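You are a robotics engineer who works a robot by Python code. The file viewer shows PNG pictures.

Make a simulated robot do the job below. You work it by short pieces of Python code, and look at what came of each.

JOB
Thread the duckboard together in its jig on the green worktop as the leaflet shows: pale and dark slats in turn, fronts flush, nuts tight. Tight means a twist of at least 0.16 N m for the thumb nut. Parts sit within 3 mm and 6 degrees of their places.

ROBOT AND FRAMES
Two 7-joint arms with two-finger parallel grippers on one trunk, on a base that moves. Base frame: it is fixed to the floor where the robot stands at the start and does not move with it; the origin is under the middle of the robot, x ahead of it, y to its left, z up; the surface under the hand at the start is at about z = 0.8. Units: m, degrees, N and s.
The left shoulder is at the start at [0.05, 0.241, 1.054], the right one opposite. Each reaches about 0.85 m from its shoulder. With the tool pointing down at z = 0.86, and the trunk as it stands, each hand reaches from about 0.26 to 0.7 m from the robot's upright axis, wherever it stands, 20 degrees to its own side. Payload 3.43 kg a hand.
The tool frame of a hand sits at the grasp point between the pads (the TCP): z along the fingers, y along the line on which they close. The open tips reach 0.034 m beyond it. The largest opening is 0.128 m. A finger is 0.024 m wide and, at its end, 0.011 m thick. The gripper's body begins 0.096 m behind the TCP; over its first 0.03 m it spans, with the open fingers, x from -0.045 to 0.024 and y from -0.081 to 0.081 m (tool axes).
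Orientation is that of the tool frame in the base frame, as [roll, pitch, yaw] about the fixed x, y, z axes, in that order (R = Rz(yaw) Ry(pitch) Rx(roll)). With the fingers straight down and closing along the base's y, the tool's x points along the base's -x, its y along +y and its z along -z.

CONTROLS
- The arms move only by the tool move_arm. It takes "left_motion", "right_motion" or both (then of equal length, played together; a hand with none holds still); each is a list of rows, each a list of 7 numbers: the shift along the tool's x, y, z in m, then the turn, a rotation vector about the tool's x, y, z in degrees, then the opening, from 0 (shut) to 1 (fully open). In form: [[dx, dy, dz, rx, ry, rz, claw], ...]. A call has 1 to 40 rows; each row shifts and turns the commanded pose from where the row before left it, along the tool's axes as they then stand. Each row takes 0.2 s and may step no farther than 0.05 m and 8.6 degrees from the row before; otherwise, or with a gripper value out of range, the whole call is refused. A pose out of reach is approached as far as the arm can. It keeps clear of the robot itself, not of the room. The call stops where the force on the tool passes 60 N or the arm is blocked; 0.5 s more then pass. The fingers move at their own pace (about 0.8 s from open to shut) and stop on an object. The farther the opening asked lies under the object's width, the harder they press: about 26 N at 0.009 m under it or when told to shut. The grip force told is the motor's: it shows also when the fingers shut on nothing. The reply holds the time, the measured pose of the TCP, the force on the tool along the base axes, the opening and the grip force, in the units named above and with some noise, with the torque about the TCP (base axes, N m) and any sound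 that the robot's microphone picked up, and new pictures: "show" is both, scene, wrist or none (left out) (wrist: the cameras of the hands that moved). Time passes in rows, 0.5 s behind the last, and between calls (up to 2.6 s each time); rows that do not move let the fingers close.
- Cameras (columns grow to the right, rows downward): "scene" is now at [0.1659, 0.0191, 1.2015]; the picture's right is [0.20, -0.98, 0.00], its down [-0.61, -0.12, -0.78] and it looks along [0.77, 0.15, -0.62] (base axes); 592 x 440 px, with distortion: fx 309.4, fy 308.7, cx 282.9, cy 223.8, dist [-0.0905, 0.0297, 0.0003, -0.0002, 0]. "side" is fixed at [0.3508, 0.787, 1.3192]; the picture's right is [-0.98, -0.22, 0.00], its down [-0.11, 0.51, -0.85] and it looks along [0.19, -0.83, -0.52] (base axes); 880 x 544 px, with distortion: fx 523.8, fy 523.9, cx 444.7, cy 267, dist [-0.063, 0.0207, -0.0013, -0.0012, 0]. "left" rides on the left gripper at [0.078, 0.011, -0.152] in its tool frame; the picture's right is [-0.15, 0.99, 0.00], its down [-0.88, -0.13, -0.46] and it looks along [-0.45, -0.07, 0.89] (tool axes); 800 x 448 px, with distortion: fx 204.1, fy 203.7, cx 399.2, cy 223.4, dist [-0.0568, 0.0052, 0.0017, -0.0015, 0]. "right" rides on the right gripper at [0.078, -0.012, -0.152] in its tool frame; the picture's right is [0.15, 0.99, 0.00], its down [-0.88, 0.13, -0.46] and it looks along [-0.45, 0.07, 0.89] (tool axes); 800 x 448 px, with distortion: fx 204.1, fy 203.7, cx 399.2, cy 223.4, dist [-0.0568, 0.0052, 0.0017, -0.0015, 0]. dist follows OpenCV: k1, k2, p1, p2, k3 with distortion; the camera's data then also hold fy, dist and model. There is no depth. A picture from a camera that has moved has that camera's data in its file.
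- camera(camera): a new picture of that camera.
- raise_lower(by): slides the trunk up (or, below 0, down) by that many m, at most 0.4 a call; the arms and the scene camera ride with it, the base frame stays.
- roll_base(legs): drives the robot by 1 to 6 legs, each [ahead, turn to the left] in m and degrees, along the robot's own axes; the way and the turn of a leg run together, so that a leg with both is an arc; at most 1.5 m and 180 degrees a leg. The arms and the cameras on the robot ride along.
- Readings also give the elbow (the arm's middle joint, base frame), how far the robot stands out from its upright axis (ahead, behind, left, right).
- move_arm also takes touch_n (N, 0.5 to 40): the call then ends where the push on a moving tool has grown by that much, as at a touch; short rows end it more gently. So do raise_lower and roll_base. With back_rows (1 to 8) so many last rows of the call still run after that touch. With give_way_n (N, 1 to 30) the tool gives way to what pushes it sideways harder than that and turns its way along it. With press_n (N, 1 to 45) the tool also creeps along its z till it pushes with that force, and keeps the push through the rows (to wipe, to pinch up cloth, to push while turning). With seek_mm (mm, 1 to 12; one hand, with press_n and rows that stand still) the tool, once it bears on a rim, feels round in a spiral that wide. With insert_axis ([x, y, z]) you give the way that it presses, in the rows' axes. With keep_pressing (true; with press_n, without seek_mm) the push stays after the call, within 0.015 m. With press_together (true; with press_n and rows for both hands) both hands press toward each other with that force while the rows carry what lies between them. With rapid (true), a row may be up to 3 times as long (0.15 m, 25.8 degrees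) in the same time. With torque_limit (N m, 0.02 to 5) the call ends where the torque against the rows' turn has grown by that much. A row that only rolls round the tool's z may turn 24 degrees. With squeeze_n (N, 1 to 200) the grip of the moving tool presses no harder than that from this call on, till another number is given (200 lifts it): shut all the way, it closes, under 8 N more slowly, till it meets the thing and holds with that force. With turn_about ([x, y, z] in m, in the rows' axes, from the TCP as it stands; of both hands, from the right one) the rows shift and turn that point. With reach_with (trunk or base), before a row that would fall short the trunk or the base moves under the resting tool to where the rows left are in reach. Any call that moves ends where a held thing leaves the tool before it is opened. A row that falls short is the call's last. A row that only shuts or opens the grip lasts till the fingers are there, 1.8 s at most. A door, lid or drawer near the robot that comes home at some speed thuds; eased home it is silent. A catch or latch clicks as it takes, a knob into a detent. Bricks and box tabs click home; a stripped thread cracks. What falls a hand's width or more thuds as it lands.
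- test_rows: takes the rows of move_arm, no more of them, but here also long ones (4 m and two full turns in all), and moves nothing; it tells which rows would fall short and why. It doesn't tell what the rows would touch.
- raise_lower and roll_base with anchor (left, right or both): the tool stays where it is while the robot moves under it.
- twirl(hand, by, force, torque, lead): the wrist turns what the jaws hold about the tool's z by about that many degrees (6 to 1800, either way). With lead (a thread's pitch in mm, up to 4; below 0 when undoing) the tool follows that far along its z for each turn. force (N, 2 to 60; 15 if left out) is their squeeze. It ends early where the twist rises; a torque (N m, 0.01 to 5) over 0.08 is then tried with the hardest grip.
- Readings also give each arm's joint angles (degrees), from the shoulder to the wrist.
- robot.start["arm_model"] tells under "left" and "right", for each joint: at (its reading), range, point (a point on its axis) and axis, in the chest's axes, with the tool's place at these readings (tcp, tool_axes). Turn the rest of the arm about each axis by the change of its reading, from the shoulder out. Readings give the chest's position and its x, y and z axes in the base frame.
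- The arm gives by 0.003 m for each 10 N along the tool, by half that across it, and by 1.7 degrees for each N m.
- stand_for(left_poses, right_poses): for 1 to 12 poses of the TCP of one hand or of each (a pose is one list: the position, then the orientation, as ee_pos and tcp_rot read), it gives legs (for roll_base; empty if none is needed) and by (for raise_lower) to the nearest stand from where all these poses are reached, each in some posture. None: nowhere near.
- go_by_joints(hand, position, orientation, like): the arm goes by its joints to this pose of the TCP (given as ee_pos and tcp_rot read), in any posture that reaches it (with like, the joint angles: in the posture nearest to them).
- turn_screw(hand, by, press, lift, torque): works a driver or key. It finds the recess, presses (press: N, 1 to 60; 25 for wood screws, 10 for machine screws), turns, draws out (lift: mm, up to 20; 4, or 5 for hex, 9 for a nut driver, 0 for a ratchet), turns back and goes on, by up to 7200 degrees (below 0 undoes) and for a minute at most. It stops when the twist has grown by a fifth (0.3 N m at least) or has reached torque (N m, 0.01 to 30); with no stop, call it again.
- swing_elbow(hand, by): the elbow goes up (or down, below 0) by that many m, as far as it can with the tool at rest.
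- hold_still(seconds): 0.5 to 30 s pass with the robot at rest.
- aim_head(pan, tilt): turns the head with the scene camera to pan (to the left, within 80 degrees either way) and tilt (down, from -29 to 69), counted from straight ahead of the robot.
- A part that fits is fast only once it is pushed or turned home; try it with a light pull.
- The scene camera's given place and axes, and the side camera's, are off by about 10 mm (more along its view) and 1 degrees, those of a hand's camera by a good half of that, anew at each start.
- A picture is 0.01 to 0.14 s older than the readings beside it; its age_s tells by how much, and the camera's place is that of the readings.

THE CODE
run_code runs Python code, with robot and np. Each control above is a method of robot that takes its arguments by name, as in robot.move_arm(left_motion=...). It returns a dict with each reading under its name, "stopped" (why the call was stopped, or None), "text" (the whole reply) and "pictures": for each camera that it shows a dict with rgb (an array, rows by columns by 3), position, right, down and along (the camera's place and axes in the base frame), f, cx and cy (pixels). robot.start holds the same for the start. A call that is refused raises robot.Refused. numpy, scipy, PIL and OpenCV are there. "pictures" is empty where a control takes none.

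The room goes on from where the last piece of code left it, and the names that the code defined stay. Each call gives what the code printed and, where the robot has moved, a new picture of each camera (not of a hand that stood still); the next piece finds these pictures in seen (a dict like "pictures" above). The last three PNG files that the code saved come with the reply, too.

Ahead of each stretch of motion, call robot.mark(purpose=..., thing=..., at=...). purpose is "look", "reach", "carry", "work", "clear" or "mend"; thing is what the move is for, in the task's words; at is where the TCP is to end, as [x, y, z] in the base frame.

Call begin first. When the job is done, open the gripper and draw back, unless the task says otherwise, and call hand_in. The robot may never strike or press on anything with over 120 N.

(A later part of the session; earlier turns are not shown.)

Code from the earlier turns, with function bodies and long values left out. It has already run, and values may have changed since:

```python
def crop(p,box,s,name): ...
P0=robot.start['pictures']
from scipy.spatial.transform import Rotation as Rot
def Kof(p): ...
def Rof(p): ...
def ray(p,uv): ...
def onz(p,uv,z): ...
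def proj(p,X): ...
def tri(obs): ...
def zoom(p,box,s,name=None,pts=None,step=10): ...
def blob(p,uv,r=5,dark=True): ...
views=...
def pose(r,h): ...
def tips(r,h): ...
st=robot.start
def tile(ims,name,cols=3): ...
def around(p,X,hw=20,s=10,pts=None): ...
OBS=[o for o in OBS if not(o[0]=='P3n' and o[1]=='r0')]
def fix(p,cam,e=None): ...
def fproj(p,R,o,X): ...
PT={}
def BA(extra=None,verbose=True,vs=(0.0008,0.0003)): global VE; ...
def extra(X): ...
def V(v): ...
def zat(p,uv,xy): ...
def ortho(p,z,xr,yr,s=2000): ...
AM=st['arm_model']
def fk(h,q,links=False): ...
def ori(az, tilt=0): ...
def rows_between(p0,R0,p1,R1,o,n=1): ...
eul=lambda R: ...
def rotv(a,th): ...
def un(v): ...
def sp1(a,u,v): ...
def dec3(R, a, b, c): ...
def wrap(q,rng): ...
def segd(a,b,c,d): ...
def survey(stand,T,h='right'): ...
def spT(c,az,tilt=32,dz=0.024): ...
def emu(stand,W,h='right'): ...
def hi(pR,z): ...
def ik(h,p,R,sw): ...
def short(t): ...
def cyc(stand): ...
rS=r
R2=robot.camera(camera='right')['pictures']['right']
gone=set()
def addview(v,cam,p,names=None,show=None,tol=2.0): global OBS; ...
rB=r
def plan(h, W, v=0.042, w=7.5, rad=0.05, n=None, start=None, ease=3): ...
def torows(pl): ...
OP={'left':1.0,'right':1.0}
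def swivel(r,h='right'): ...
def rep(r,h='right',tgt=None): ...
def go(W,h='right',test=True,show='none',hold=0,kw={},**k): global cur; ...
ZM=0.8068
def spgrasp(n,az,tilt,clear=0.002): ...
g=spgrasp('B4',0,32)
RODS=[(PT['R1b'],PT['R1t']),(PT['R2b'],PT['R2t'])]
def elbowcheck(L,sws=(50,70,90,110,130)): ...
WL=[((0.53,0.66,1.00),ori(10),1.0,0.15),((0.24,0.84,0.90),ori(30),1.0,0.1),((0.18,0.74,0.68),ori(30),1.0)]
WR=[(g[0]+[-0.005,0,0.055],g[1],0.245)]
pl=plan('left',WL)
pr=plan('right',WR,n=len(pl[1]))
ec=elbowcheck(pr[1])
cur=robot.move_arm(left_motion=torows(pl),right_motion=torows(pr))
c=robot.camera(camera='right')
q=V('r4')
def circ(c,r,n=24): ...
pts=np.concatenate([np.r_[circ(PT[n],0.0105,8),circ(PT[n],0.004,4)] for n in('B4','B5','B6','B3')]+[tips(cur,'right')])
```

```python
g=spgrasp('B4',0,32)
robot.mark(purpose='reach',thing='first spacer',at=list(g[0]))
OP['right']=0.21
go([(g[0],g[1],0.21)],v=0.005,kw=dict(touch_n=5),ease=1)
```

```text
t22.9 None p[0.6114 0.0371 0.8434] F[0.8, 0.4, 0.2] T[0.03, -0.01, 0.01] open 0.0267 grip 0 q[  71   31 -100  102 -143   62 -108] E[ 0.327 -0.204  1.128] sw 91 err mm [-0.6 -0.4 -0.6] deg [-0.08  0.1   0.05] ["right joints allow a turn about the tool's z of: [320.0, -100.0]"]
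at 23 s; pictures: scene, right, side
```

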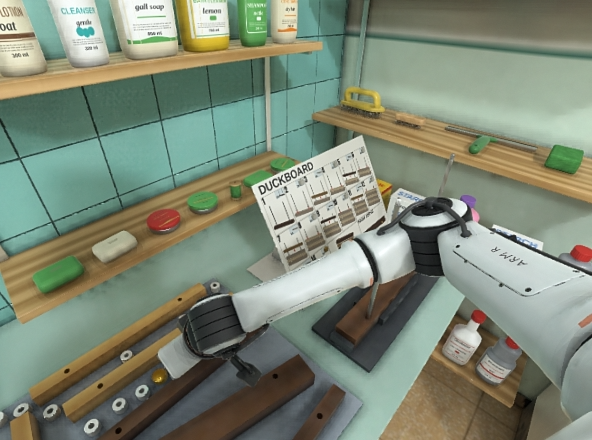

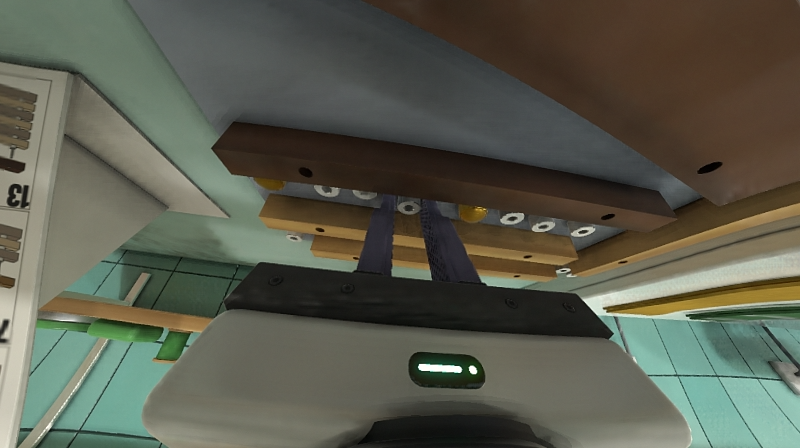

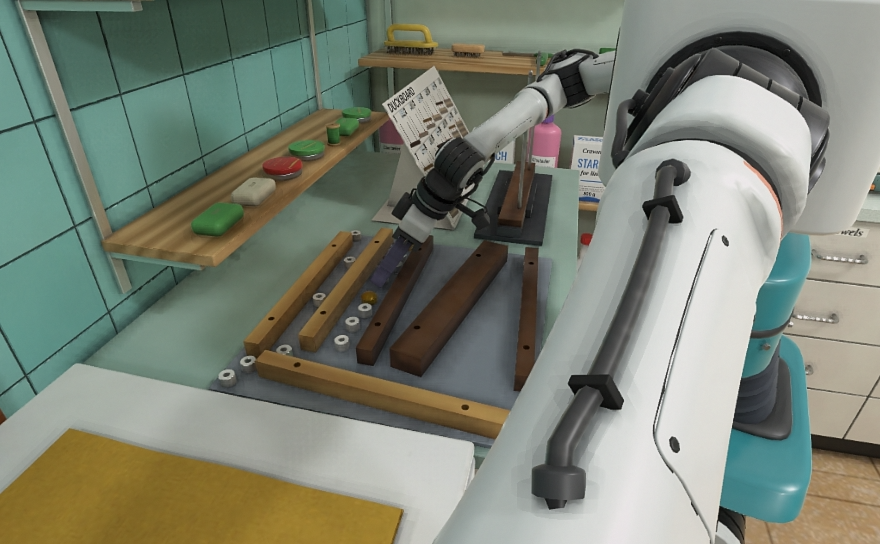

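```python
def grip(o=0.0,h='right',**kw):
    global cur
    cur=robot.move_arm(**{h+'_motion':[[0,0,0,0,0,0,o]]},show='none',**kw);OP[h]=o;rep(cur,h);return cur
def Rz(a): return Rot.from_euler('z',a,degrees=True).as_matrix()
robot.mark(purpose='reach',thing='first spacer',at=list(g[0]))
grip(0.0)
p,R=pose(cur,'right');Rg=R.copy()
hb=R.T@(np.r_[PT['B4'][:2],ZM]-p);hb[1]=0;print('held bottom centre',hb)
gone.add('B4')
def above(rod,gap,R,hb): return (PT[rod]+[0,0,gap]-R@hb,R)
Rp=ori(-75,32);a=above('R1t',0.015,Rp,hb)
W=[(p+[0,0,0.09],R,0,0.05),((0.50,-0.12,a[0][2]+0.01),ori(-45,32),0,0.08),(a[0]+[0,0,0.012],Rp,0,0.012),(a[0],Rp,0)]
pl=plan('right',W);print(len(pl[1]),elbowcheck(pl[1]),robot.test_rows(right_motion=torows(pl))['text'])
```

```text
t23.6 None p[0.6112 0.0369 0.8432] F[-0.7, 0.1, 0.0] T[-0.01, -0.02, 0.01] open 0.0207 grip 26 q[  71   31 -100  102 -143   61 -107] E[ 0.329 -0.204  1.132] sw 90 ["right joints allow a turn about the tool's z of: [320.0, -100.0]"]
held bottom centre [0.0082 0.     0.0378]
16 {50: np.float64(0.17), 70: np.float64(0.109), 90: np.float64(0.089), 110: np.float64(0.102), 130: np.float64(0.123)} every row is in reach
at 24 s; pictures: scene, right, side
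```

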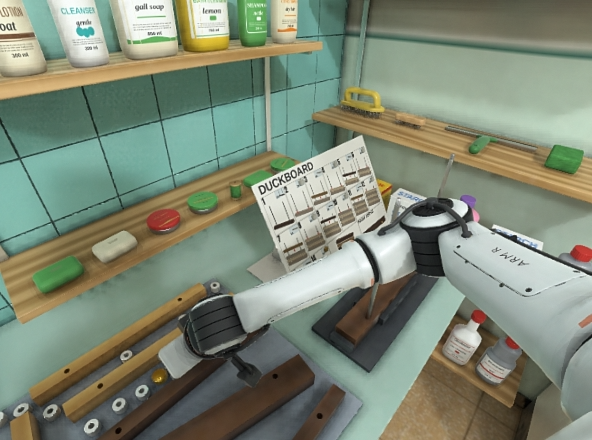

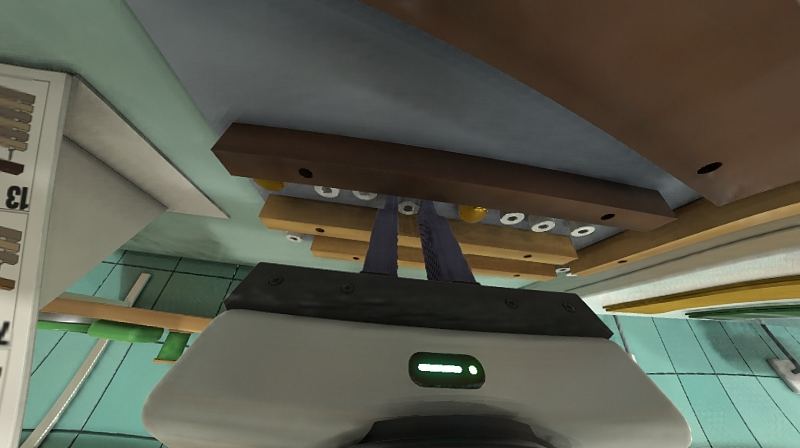

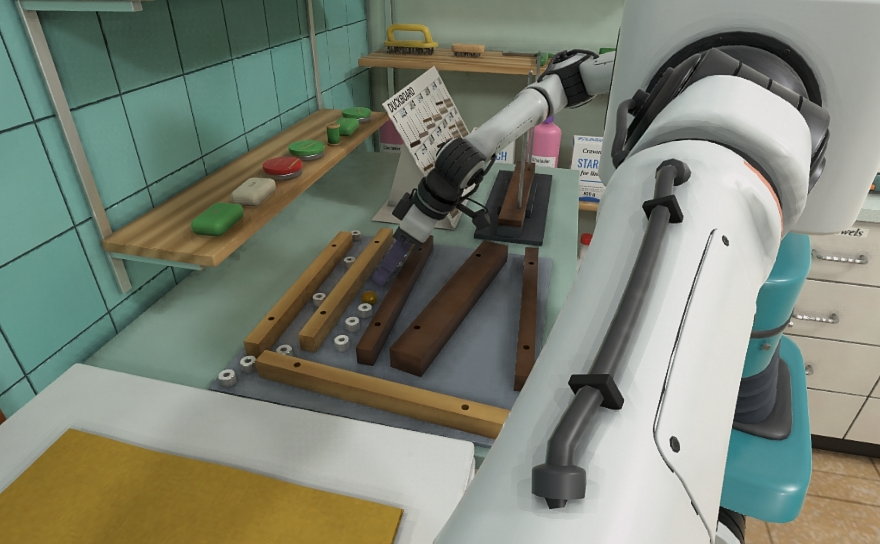

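```python
Rg_pic=seen['right']
robot.mark(purpose='carry',thing='first spacer',at=list(a[0]))
go(W,ease=4,hold=1)
def spview(rod,name='a.png',pics=None):
    p,R=pose(cur,'right');up=R@upt;b=p+R@hb
    ims=[]
    for c in('right','scene','side'):
        q=fix(pics[c],c)
        pts=np.r_[circ(b+up*0.014,0.011,8),circ(b,0.011,8),[b+up*0.014],[PT[rod]],[PT[rod]-[0,0,0.015]],[PT[rod]-[0,0,0.03]]]
        hw={'right':32,'scene':32,'side':20}[c]
        ims.append(around(q,(b+PT[rod])/2,hw=hw,s=560/hw/2,pts=pts))
    tile(ims,name,3)
upt=Rg.T@[0,0,1.]
def pics(cs=('right','scene','side')): return {c:robot.camera(camera=c)['pictures'][c] for c in cs}
PC=pics();spview('R1t',pics=PC)
```

```text
t27.5 None p[ 0.4016 -0.2392  1.1829] F[0.7, 0.6, 0.0] T[0.02, -0.01, 0.02] open 0.0207 grip 26 q[ 140   67 -113  124  -93  111  -74] E[ 0.132 -0.292  1.327] sw 86 err mm [-1.3 -0.3 -0.8] deg [ 0.03  0.27 -0.06] ["right joints allow a turn about the tool's z of: [240.0, -90.0]"]
at 28 s; pictures: scene, right, side, a.png
```

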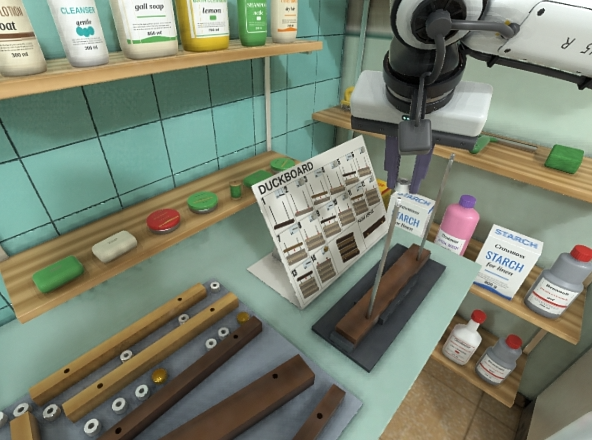

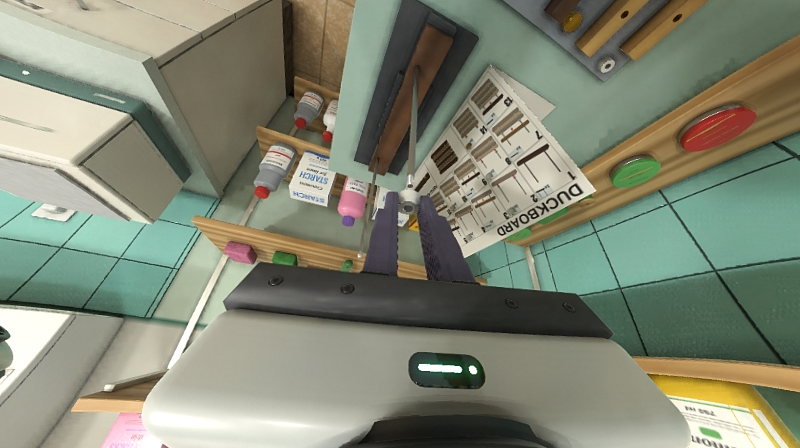

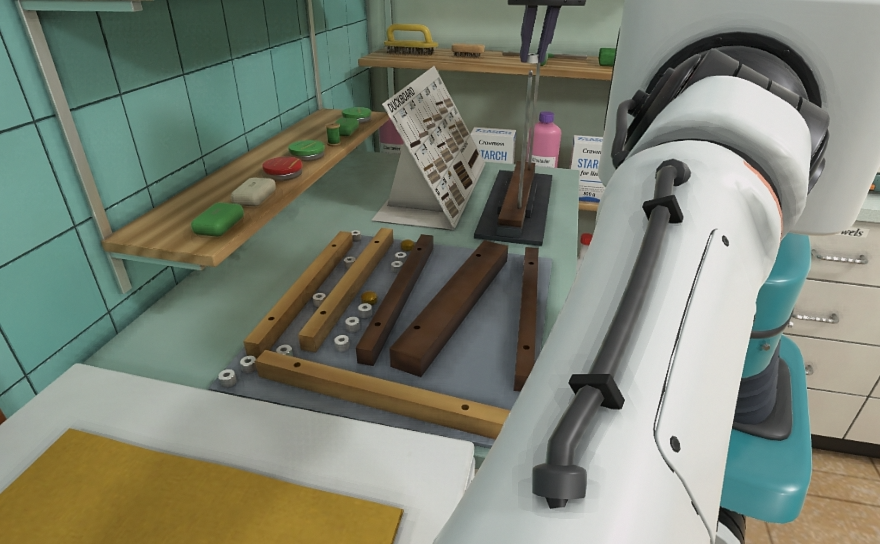

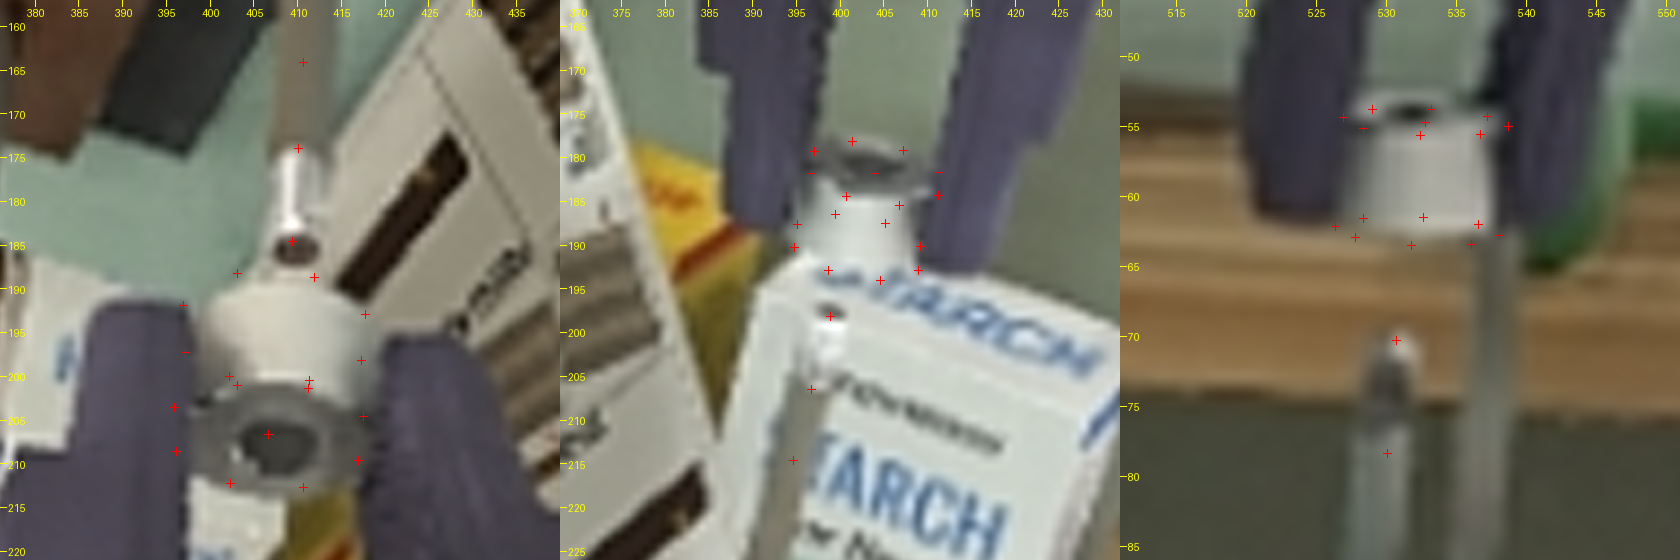

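```python
addview('r5','right',PC['right'],tol=3);addview('s5','scene',PC['scene'],tol=3)
OBS+=[('R1t','r5',np.array([409.7,185.4]),0.3),('R1t','s5',np.array([398.8,197.8]),0.3),
 ('h1','r5',np.array([407.7,207.3]),0.3),('h1','s5',np.array([403.6,181.0]),0.4),('h1','d0',np.array([531.8,54.0]),0.4)]
BA(extra)
p,R=pose(cur,'right')
print('R1t',PT['R1t'],'h1',PT['h1'],'pred',p+R@(hb+0.0142*upt),'in tool',R.T@(PT['h1']-p))
zoom(V('r5'),(350,40,450,290),5,'a.png',pts=proj(V('r5'),np.array([PT[n] for n in('R1b','R2b','R2t')])))
```

```text
r5 [('P1b', [0.1, 0.8]), ('A6', [-0.3, 0.3])]
s5 [('D1b', [-0.1, 0.1]), ('D2a', [-0.1, 0.2]), ('D2b', [0.0, -0.2]), ('P1a', [-0.1, 0.0]), ('P1b', [-0.2, -0.1]), ('P2a', [-0.0, -0.1]), ('P2b', [0.1, -0.0]), ('Wb', [-0.1, -0.0]), ('A2', [0.2, 0.1]), ('A3', [0.2, -0.1]), ('A4', [0.2, -0.0]), ('A6', [-0.4, -0.5]), ('B1', [-0.1, 0.0]), ('B2', [-0.2, -0.0]), ('B3', [-0.0, -0.0]), ('B5', [0.0, -0.1]), ('B6', [-0.3, 0.1])]
scene [-0.09 -0.53 -0.63] [3.1 5.9 3.7] sd [0.06 0.06 0.05] [0.5 0.6 0.5]
side [-0.02  0.45 -0.33] [  2.2   1.5 -10.2] sd [0.07 0.08 0.05] [1.3 1.1 1.1]
left [-0.27 -0.47  0.25] [ 3.7  1.9 -1.3] sd [0.08 0.08 0.06] [0.6 0.6 0.6]
right [-0.77 -0.2   0.69] [-7.5  0.6 -1.4] sd [0.06 0.06 0.05] [0.4 0.5 0.5]
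pad [0.0115 0.0337] rms 0.51
d0 31 rms 0.16 [-0.  0. -0.] [ 0.  0. -0.] []
l0 16 rms 0.17 [0.02 0.05 0.02] [ 0.3 -0.1 -0. ] []
l2 13 rms 0.11 [-0.05 -0.02  0.02] [-0.1  0.1  0.2] []
l3 10 rms 0.14 [ 0.02 -0.03 -0.04] [-0.1 -0.  -0.2] []
r0 5 rms 0.36 [-0.05  0.01  0.08] [ 0.1  0.3 -0.1] [('R2b', array([-0.8, -0.8]))]
r2 9 rms 0.12 [-0.   -0.03  0.02] [-0.1  0.1  0. ] []
r3 9 rms 0.13 [ 0.01  0.01 -0.  ] [ 0.1 -0.   0. ] []
r4 9 rms 0.21 [ 0.02  0.   -0.05] [-0.1 -0.3  0.1] []
r5 4 rms 0.16 [ 0.02  0.   -0.02] [-0.  -0.1 -0.1] []
s0 20 rms 0.12 [ 0.01 -0.01 -0.  ] [-0.  -0.  -0.1] []
s1 12 rms 0.27 [-0.01 -0.    0.02] [-0.   0.1  0.1] [('R2b', array([-1.2, -0.3]))]
s2 16 rms 0.21 [-0.    0.01 -0.02] [ 0.  -0.1 -0.1] []
s3 18 rms 0.15 [ 0.01 -0.   -0.  ] [-0. -0.  0.] []
s5 19 rms 0.14 [-0.  0.  0.] [0.  0.  0.1] []
R1t [ 0.4066 -0.2519  1.1326] h1 [ 0.4057 -0.2511  1.1615] pred [ 0.4049 -0.2519  1.1607] in tool [0.0007 0.001  0.0247]
at 28 s; pictures: a.png
```

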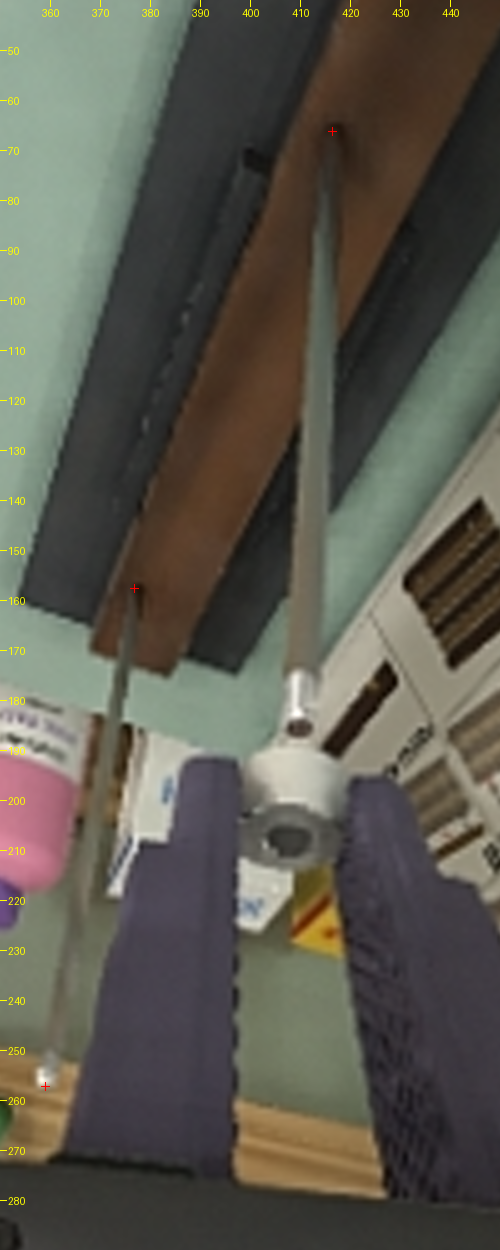

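```python
p,R=pose(cur,'right');ht=R.T@(PT['h1']-p);hb=ht-0.0142*upt
d=np.r_[(PT['R1t']-PT['h1'])[:2],0]
low=np.r_[(PT['R1b']*0.5+PT['R1t']*0.5)[:2],0.8453+0.004]-R@hb
pl=plan('right',[(low,R,0)]);print(elbowcheck(pl[1]),robot.test_rows(right_motion=torows(pl))['text'])
robot.mark(purpose='carry',thing='first spacer',at=list(low))
go([(p+d+[0,0,-0.006],R,0,0.001),(p+d+[0,0,-0.036],R,0)],v=0.004,ease=1,kw=dict(touch_n=4))
PC=pics();spview('R1t',pics=PC)
```

```text
{50: 1, 70: np.float64(0.12), 90: np.float64(0.126), 110: np.float64(0.131), 130: np.float64(0.136)} every row is in reach
t29.9 None p[ 0.4037 -0.2397  1.1476] F[0.3, -0.3, 0.6] T[0.02, 0.03, -0.01] open 0.0207 grip 26 q[ 136   69 -115  127  -97  108  -72] E[ 0.134 -0.295  1.313] sw 85 err mm [1.2 0.3 0.7] deg [-0.07 -0.11 -0.05] ["right joints allow a turn about the tool's z of: [240.0, -100.0]"]
at 30 s; pictures: scene, right, side, a.png
```

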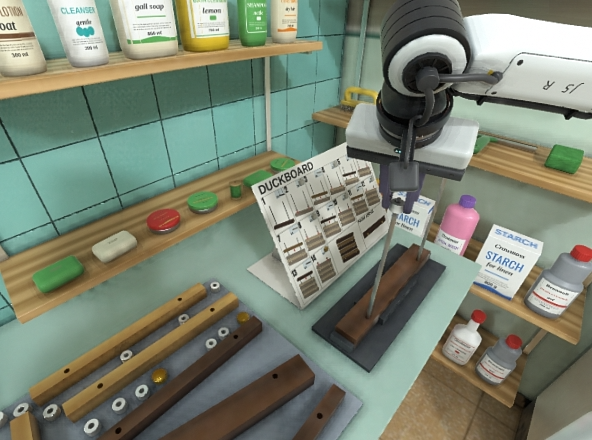

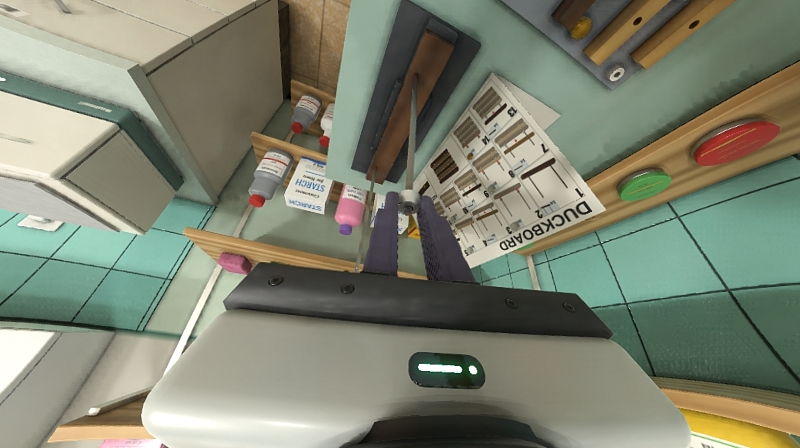

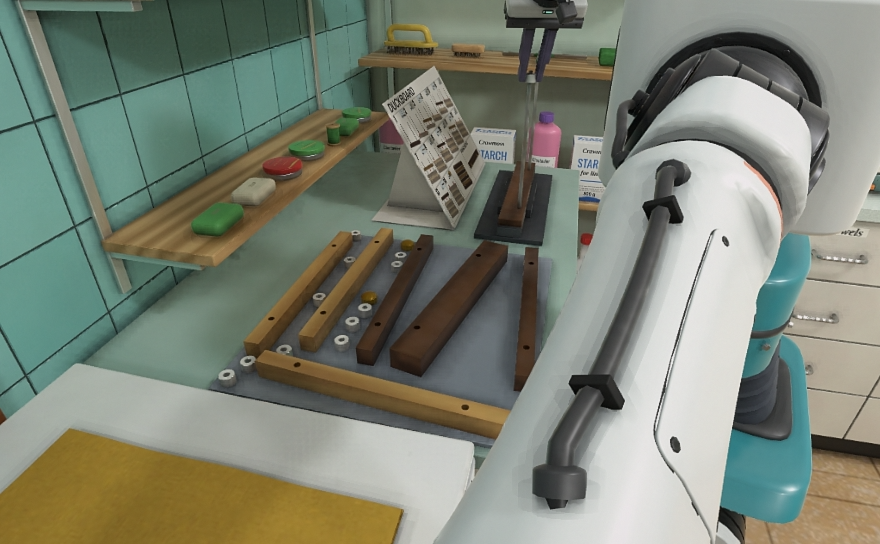

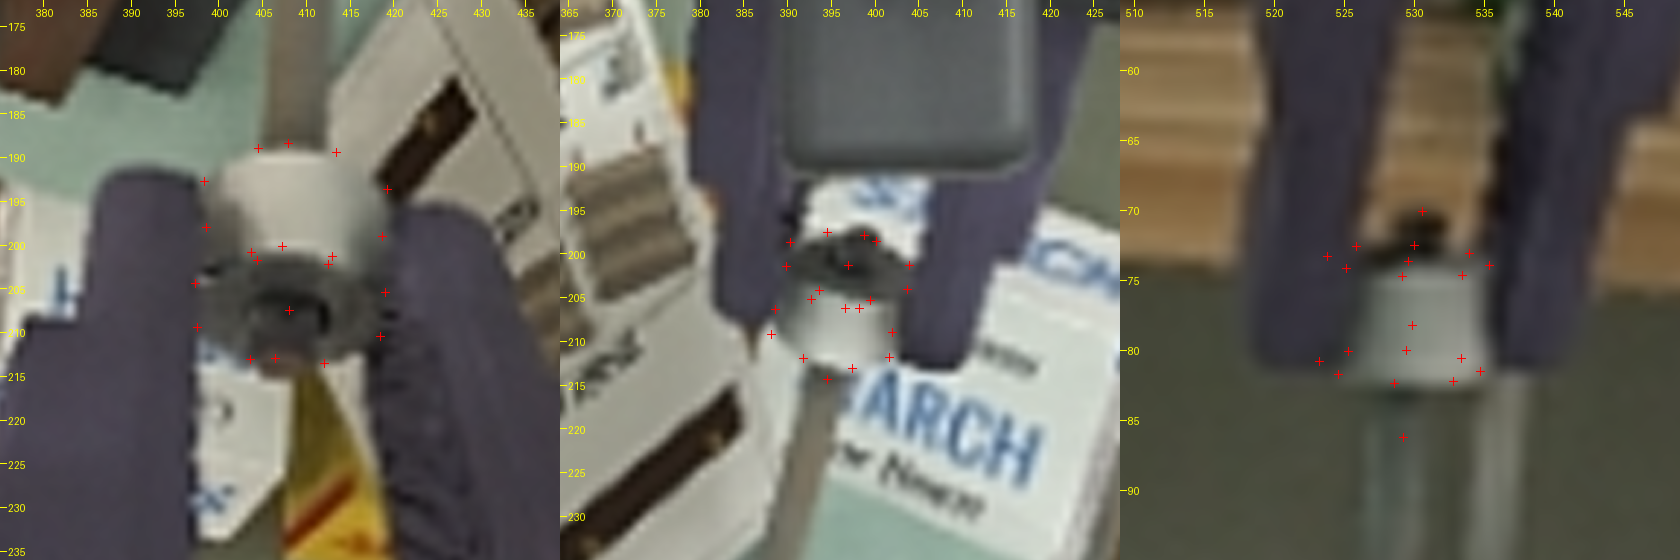

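```python
ms=[]
for rr_,pp in((st,P0['right']),(rS,R2),(rB,views['r3'][1]),(cur,PC['right'])):
    p,R=pose(rr_,'right');ms.append(np.r_[R.T@(pp['position']-p),Rot.from_matrix(R.T@Rof(pp)).as_rotvec()])
print(np.array(ms))
MT=np.array(ms)[0];MR=Rot.from_rotvec(MT[3:]).as_matrix()
def toolof(pic):
    R=Rof(pic)@MR.T;return pic['position']-R@MT[:3],R
def now():
    global NP
    NP=robot.camera(camera='right')['pictures']['right'];return toolof(NP)
p5,R5=toolof(views['r5'][1]);print(p5,'h1 in tool',R5.T@(PT['h1']-p5))
ht=R5.T@(PT['h1']-p5);hb=ht-0.0142*upt
p,R=now();print(p,'spacer now',p+R@hb)
low=np.r_[PT['R1b'][:2],0.8453+0.003]-R@hb
robot.mark(purpose='carry',thing='first spacer',at=list(low))
mid=np.r_[PT['R1t'][:2],1.09]-R@hb
go([(mid,R,0),((mid+low)/2,R,0)],v=0.02,start=(p,R))
```

```text
[[ 0.0777 -0.0123 -0.1528 -0.3902 -0.337   1.3925]
 [ 0.077  -0.0123 -0.1533 -0.3889 -0.3354  1.3937]
 [ 0.0777 -0.0133 -0.1518 -0.3893 -0.3357  1.3929]
 [ 0.0772 -0.0111 -0.1527 -0.3899 -0.335   1.3945]]
[ 0.4033 -0.239   1.1832] h1 in tool [ 0.001  -0.0008  0.0248]
[ 0.4051 -0.2397  1.1475] spacer now [ 0.4074 -0.2517  1.1117]
t32.5 None p[ 0.404  -0.2406  1.005 ] F[0.7, 0.0, 0.1] T[0.01, 0.0, 0.01] open 0.0207 grip 26 q[ 115   72 -123  132 -118   94  -60] E[ 0.142 -0.305  1.264] sw 80 err mm [-0.4 -0.5  0. ] deg [-0.    0.03  0.08] ["right joints allow a turn about the tool's z of: [230.0, -110.0]"]
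at 33 s; pictures: scene, right, side
```

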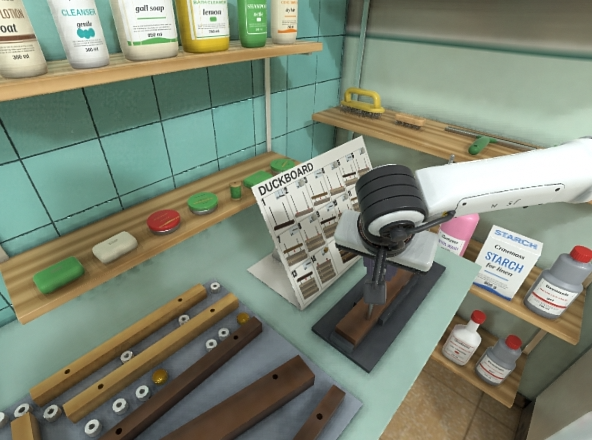

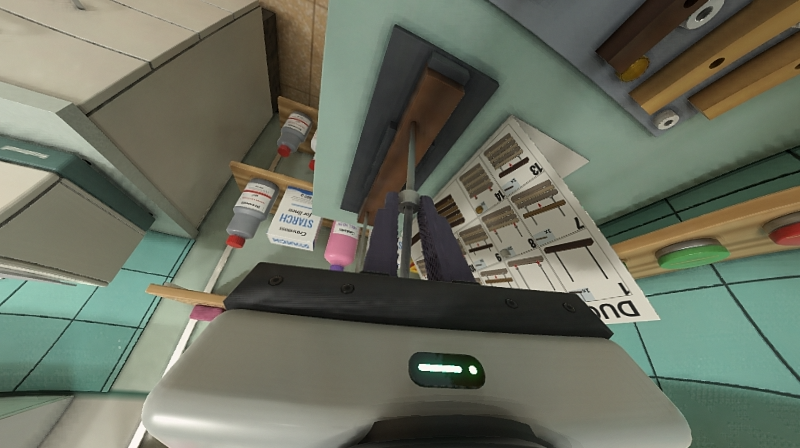

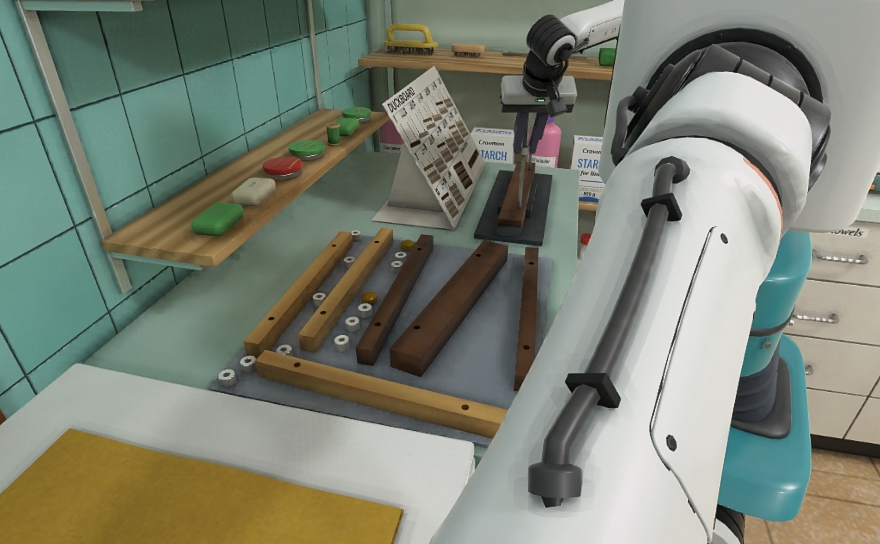

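```python
print('reading',pose(cur,'right')[0],'seen',toolof(seen['right'])[0])
for i in range(4): print(now()[0])
p,R=now()
go([(low,R,0)],v=0.02,start=(p,R),show='wrist')
print('reading',pose(cur,'right')[0],'same-time picture',toolof(cur['pictures']['right'])[0])
for i in range(4): print(now()[0])
```

```text
reading [ 0.404  -0.2406  1.005 ] seen [ 0.404  -0.2403  1.0047]
[ 0.404  -0.2403  1.0047]
[ 0.404  -0.2403  1.0047]
[ 0.404  -0.2403  1.0047]
[ 0.404  -0.2403  1.0047]
t34.8 None p[ 0.4027 -0.2395  0.8855] F[-0.2, -1.1, 0.1] T[0.0, -0.02, 0.02] open 0.0207 grip 26 q[  92   66 -124  125 -135   83  -50] E[ 0.176 -0.304  1.221] sw 73 err mm [-1.9  0.9  1.4] deg [-0.22  0.08  0.18] ["right joints allow a turn about the tool's z of: [230.0, -130.0]"]
reading [ 0.4027 -0.2395  0.8855] same-time picture [ 0.4045 -0.2407  0.8854]
[ 0.4045 -0.2407  0.8854]
[ 0.4045 -0.2407  0.8854]
[ 0.4045 -0.2407  0.8854]
[ 0.4045 -0.2407  0.8854]
at 35 s; pictures: scene, right, side
```

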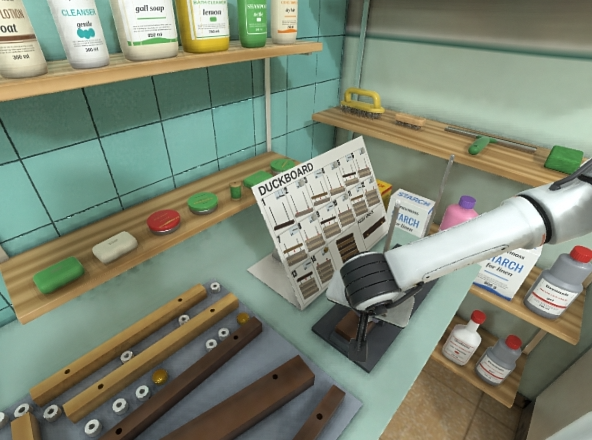

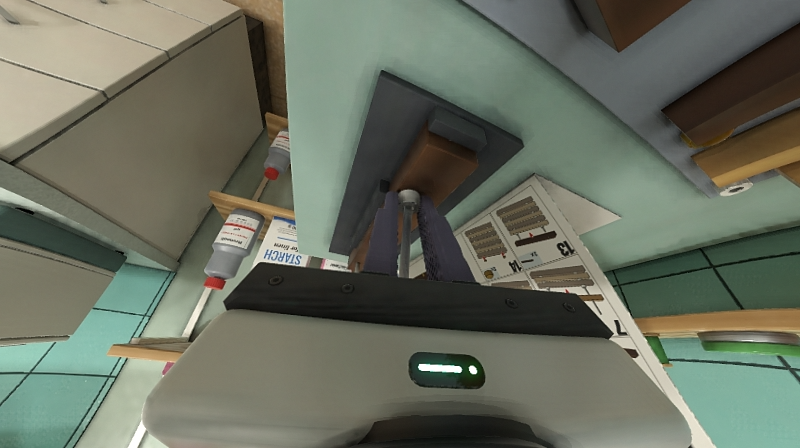

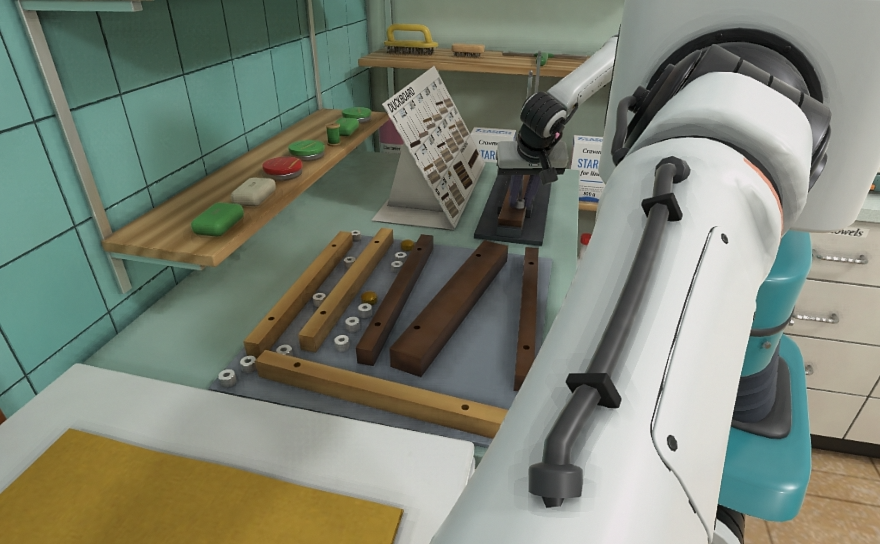

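```python
def rep(r,h='right',tgt=None):
    p,R=now() if h=='right' else pose(r,h);S,E,W,sw=swivel(r,h)
    s='t%.1f %s p%s F%s T%s open %.4f grip %.0f q%s E%s sw %.0f'%(r['time'],r['stopped'],p,r[h+'_ft_force'],r[h+'_ft_torque'],r[h+'_opening'],r[h+'_gripper_force'],np.round(r[h+'_joint angles']).astype(int),E.round(3),sw)
    if tgt is not None: s+=' err mm %s deg %s'%(((p-tgt[0])*1000).round(1),np.degrees(Rot.from_matrix(R@tgt[1].T).as_rotvec()).round(2))
    known=('time','left_','right_','trunk travel','robot x','stands','chest','head pan','right joints allow','left joints allow')
    ex=[l for l in r['text'].split('\n') if not l.startswith(known)]
    print(s,ex if ex else '')
def go(W,h='right',test=True,show='none',hold=0,kw={},minclear=0.082,**k):
    global cur
    if 'start' not in k: k['start']=now()
    pl=plan(h,W,**k);rows=torows(pl);rows+=[[0,0,0,0,0,0,rows[-1][6]]]*hold
    assert len(rows)<=40,len(rows)
    if test:
        t=robot.test_rows(**{h+'_motion':rows})['text']
        if not t.startswith('every'): raise RuntimeError(t)
        ec=elbowcheck(pl[1],(70,80,90,100))
        if min(ec.values())<minclear: raise RuntimeError(str(ec))
    cur=robot.move_arm(**{h+'_motion':rows},show=show,**kw);OP[h]=rows[-1][6];rep(cur,h,W[-1]);return cur
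FY=np.array([0,-0.0008,0])   # finger centre in my tool frame
def spgrasp(n,az,tilt,clear=0.002):
    R=ori(az,tilt);f=np.array([np.cos(np.radians(az)),np.sin(np.radians(az)),0])
    s=0.0045 if tilt>10 else 0.012
    corner=np.r_[PT[n][:2],ZM+clear]-s*f
    return corner-R@(np.array([0.012,0,0.034])+FY),R
p,R=now()
robot.mark(purpose='clear',thing='first spacer',at=list(p-R[:,2]*0.08))
grip(0.25)
g=spgrasp('B1',5,32)
robot.mark(purpose='reach',thing='second spacer',at=list(g[0]))
go([(p-R[:,2]*0.09+[0,0.02,0],R,0.25,0.04),(g[0]+[-0.03,-0.05,0.11],ori(-5,32),0.25,0.06),(g[0]+[0,0,0.025],g[1],0.25)],ease=4)
```

```text
t35.6 None p[ 0.4048 -0.2405  0.8852] F[-0.2, 0.3, 0.4] T[0.03, 0.03, 0.01] open 0.0322 grip 0 q[  92   66 -124  125 -135   83  -50] E[ 0.176 -0.3    1.222] sw 73 
t39.6 None p[0.6103 0.2282 0.8665] F[0.2, 0.7, -0.5] T[-0.02, -0.02, -0.01] open 0.0322 grip 0 q[  85   -3 -114   92 -132   63  -88] E[ 0.42  -0.047  1.189] sw 76 err mm [-2.9  1.  -2.5] deg [-0.24 -0.43  0.07]
at 40 s; pictures: scene, right, side
```

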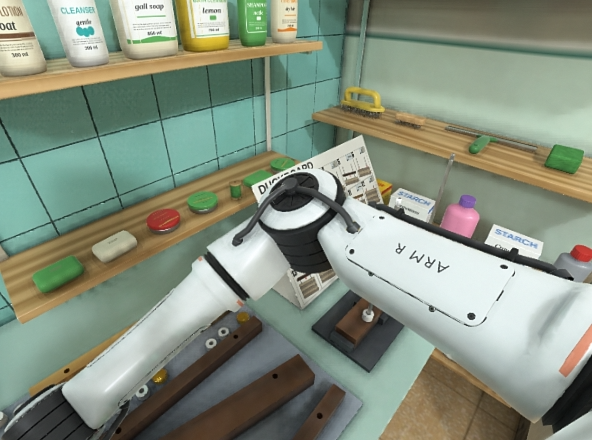

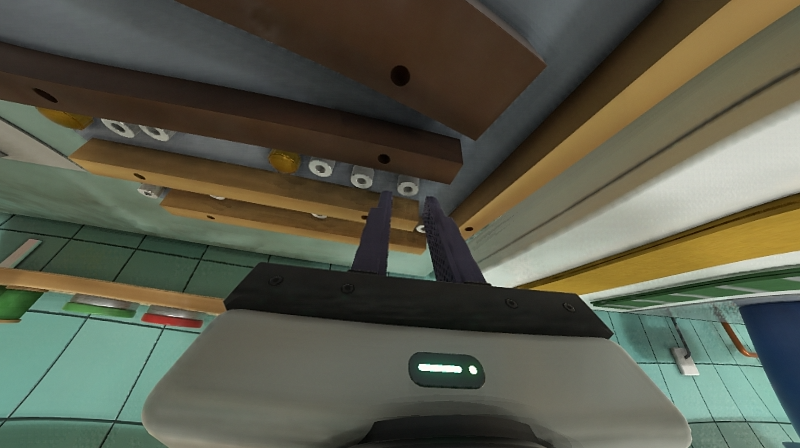

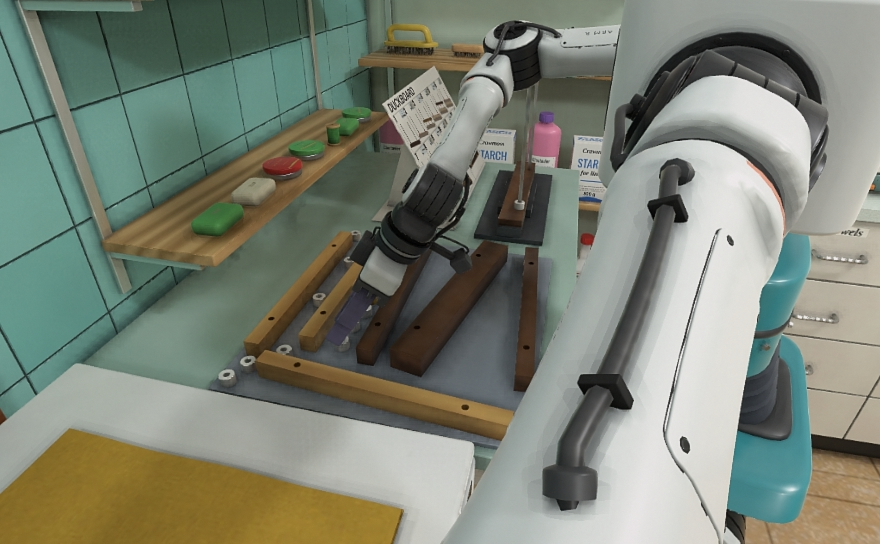

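```python
addview('r6','right',NP,tol=3)
def seeat(n,pic,z=None,r=None):
    q=fix(pic,'right');uv=proj(q,PT[n]);c=(PT[n]-q['position'])@Rof(q)
    b=blob(pic,uv,r or int(np.ceil(q['f']*0.0045/c[2]+1)));X=onz(q,b,PT[n][2] if z is None else z)
    print(n,'seen off by mm',((X-PT[n])*1e3).round(1));return X
X=seeat('B1',NP)
if np.linalg.norm(X-PT['B1'])<0.002:
    go([(g[0],g[1],0.25)],v=0.005,ease=1,kw=dict(touch_n=5))
    grip(0.0)
    zoom(NP,(370,165,450,235),10,'a.png')
```

```text
r6 [('D2a', [0.3, -1.2]), ('P1b', [0.6, -0.3]), ('P2b', [0.3, -0.1]), ('P3f', [0.3, -0.7]), ('Wa', [0.5, -2.1]), ('B3', [0.4, -0.3])]
B1 seen off by mm [-0.8  0.1  0. ]
t41.0 None p[0.6158 0.2268 0.8436] F[0.7, -1.1, -0.1] T[0.0, 0.01, -0.02] open 0.0322 grip 0 q[  83   -3 -116   88 -133   60  -89] E[ 0.423 -0.046  1.176] sw 76 err mm [ 2.6 -0.4 -0.4] deg [-0.    0.38 -0.03] 
t41.8 None p[0.6143 0.2262 0.8431] F[-0.3, -0.1, 1.2] T[0.03, 0.0, -0.02] open 0.0207 grip 26 q[  82   -3 -116   88 -133   60  -89] E[ 0.421 -0.045  1.175] sw 76
at 42 s; pictures: scene, right, side, a.png
```

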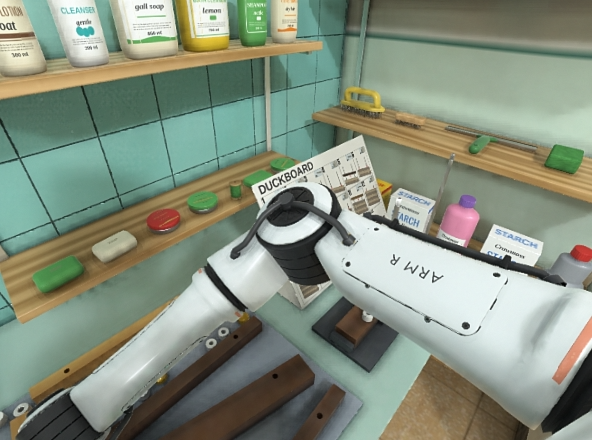

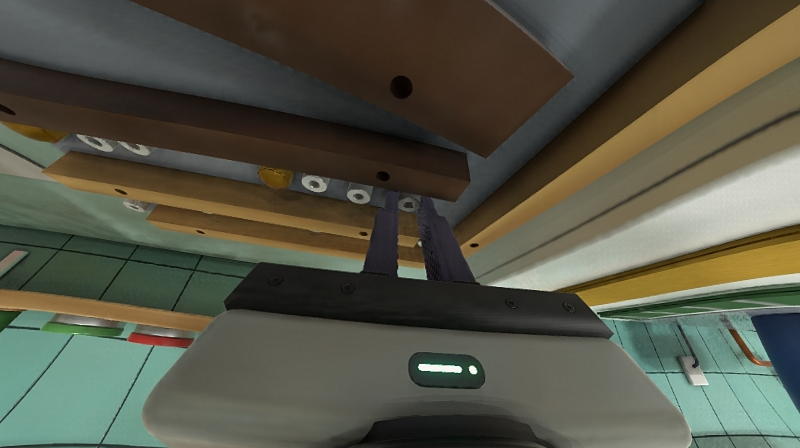

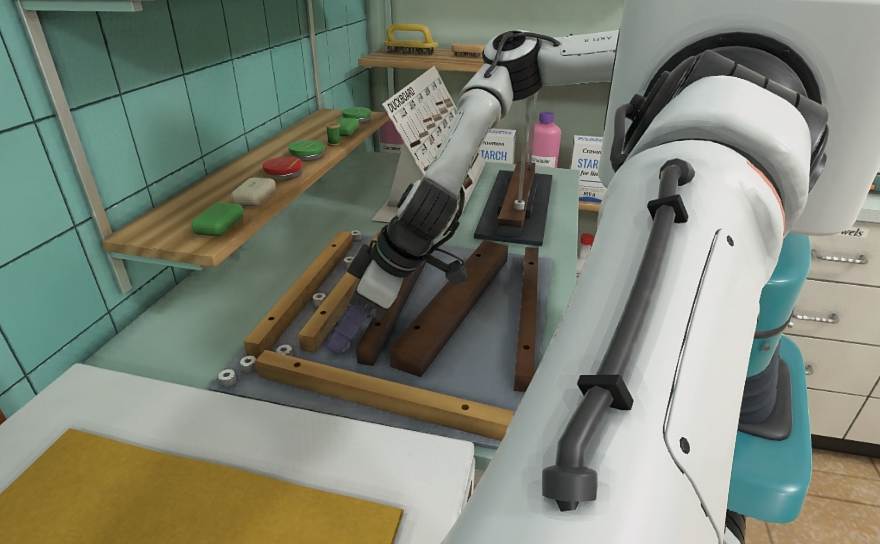

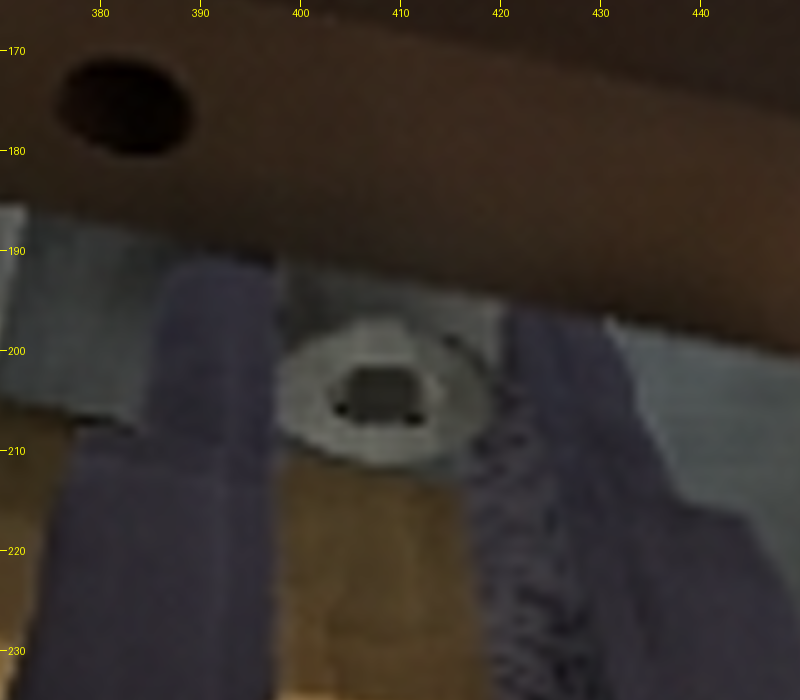

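```python
def inhand(pic,uv=None,z=0.821):
    q=fix(pic,'right');p,R=toolof(pic)
    uv=blob(pic,proj(q,p+R@ht0),5) if uv is None else uv
    X=onz(q,uv,z);t=R.T@(X-p);print('uv',uv,'top centre in tool',t);return t,R.T@[0,0,1.]
ht0=ht.copy()
inhand(Rg_pic,(407.7,207.3));print(ht0)
ht,upt=inhand(NP,(408.0,204.6));hb=ht-0.0142*upt;gone.add('B1')
p,R=now()
Rp=ori(-80,32);a=above('R2t',0.012,Rp,hb)
W=[(p+[0,0,0.10],R,0,0.06),((0.53,-0.10,a[0][2]+0.02),ori(-45,32),0,0.12),((0.45,-0.38,a[0][2]+0.03),ori(-75,32),0,0.08),(a[0]+[0,0,0.012],Rp,0,0.012),(a[0],Rp,0)]
robot.mark(purpose='carry',thing='second spacer',at=list(a[0]))
go(W,ease=5)
for i in range(3):
    cur=robot.hold_still(seconds=0.5);print(cur['time'],(now()[0]-a[0])*1e3,(pose(cur,'right')[0]-a[0])*1e3,cur['chest position'])
PC=pics();cur['right_ee_pos']=now()[0];spview('R2t',pics=PC)
```

```text
uv (407.7, 207.3) top centre in tool [ 0.0009 -0.0008  0.0249]
[ 0.001  -0.0008  0.0248]
uv (408.0, 204.6) top centre in tool [ 0.0045 -0.0011  0.0232]
t47.4 None p[ 0.4049 -0.4849  1.1804] F[0.1, -0.5, -0.1] T[0.0, -0.06, 0.02] open 0.0207 grip 26 q[ 126   77 -105   85 -114   98 -116] E[ 0.106 -0.302  1.271] sw 101 err mm [ 1.5 -1.7 -0.3] deg [ 0.24 -0.34  0.09] 
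47.9 [ 1.5333 -1.4129 -0.2123] [ 1.4757 -1.4967  2.0921] [0.1353, 0.2493, 1.224]
48.4 [ 1.6568 -1.3205 -0.09  ] [ 1.5757 -1.3967  2.1921] [0.1353, 0.2492, 1.224]
48.9 [ 1.6635 -1.3183 -0.0905] [ 1.5757 -1.3967  2.1921] [0.1353, 0.2492, 1.224]
at 49 s; pictures: scene, right, side, a.png
```

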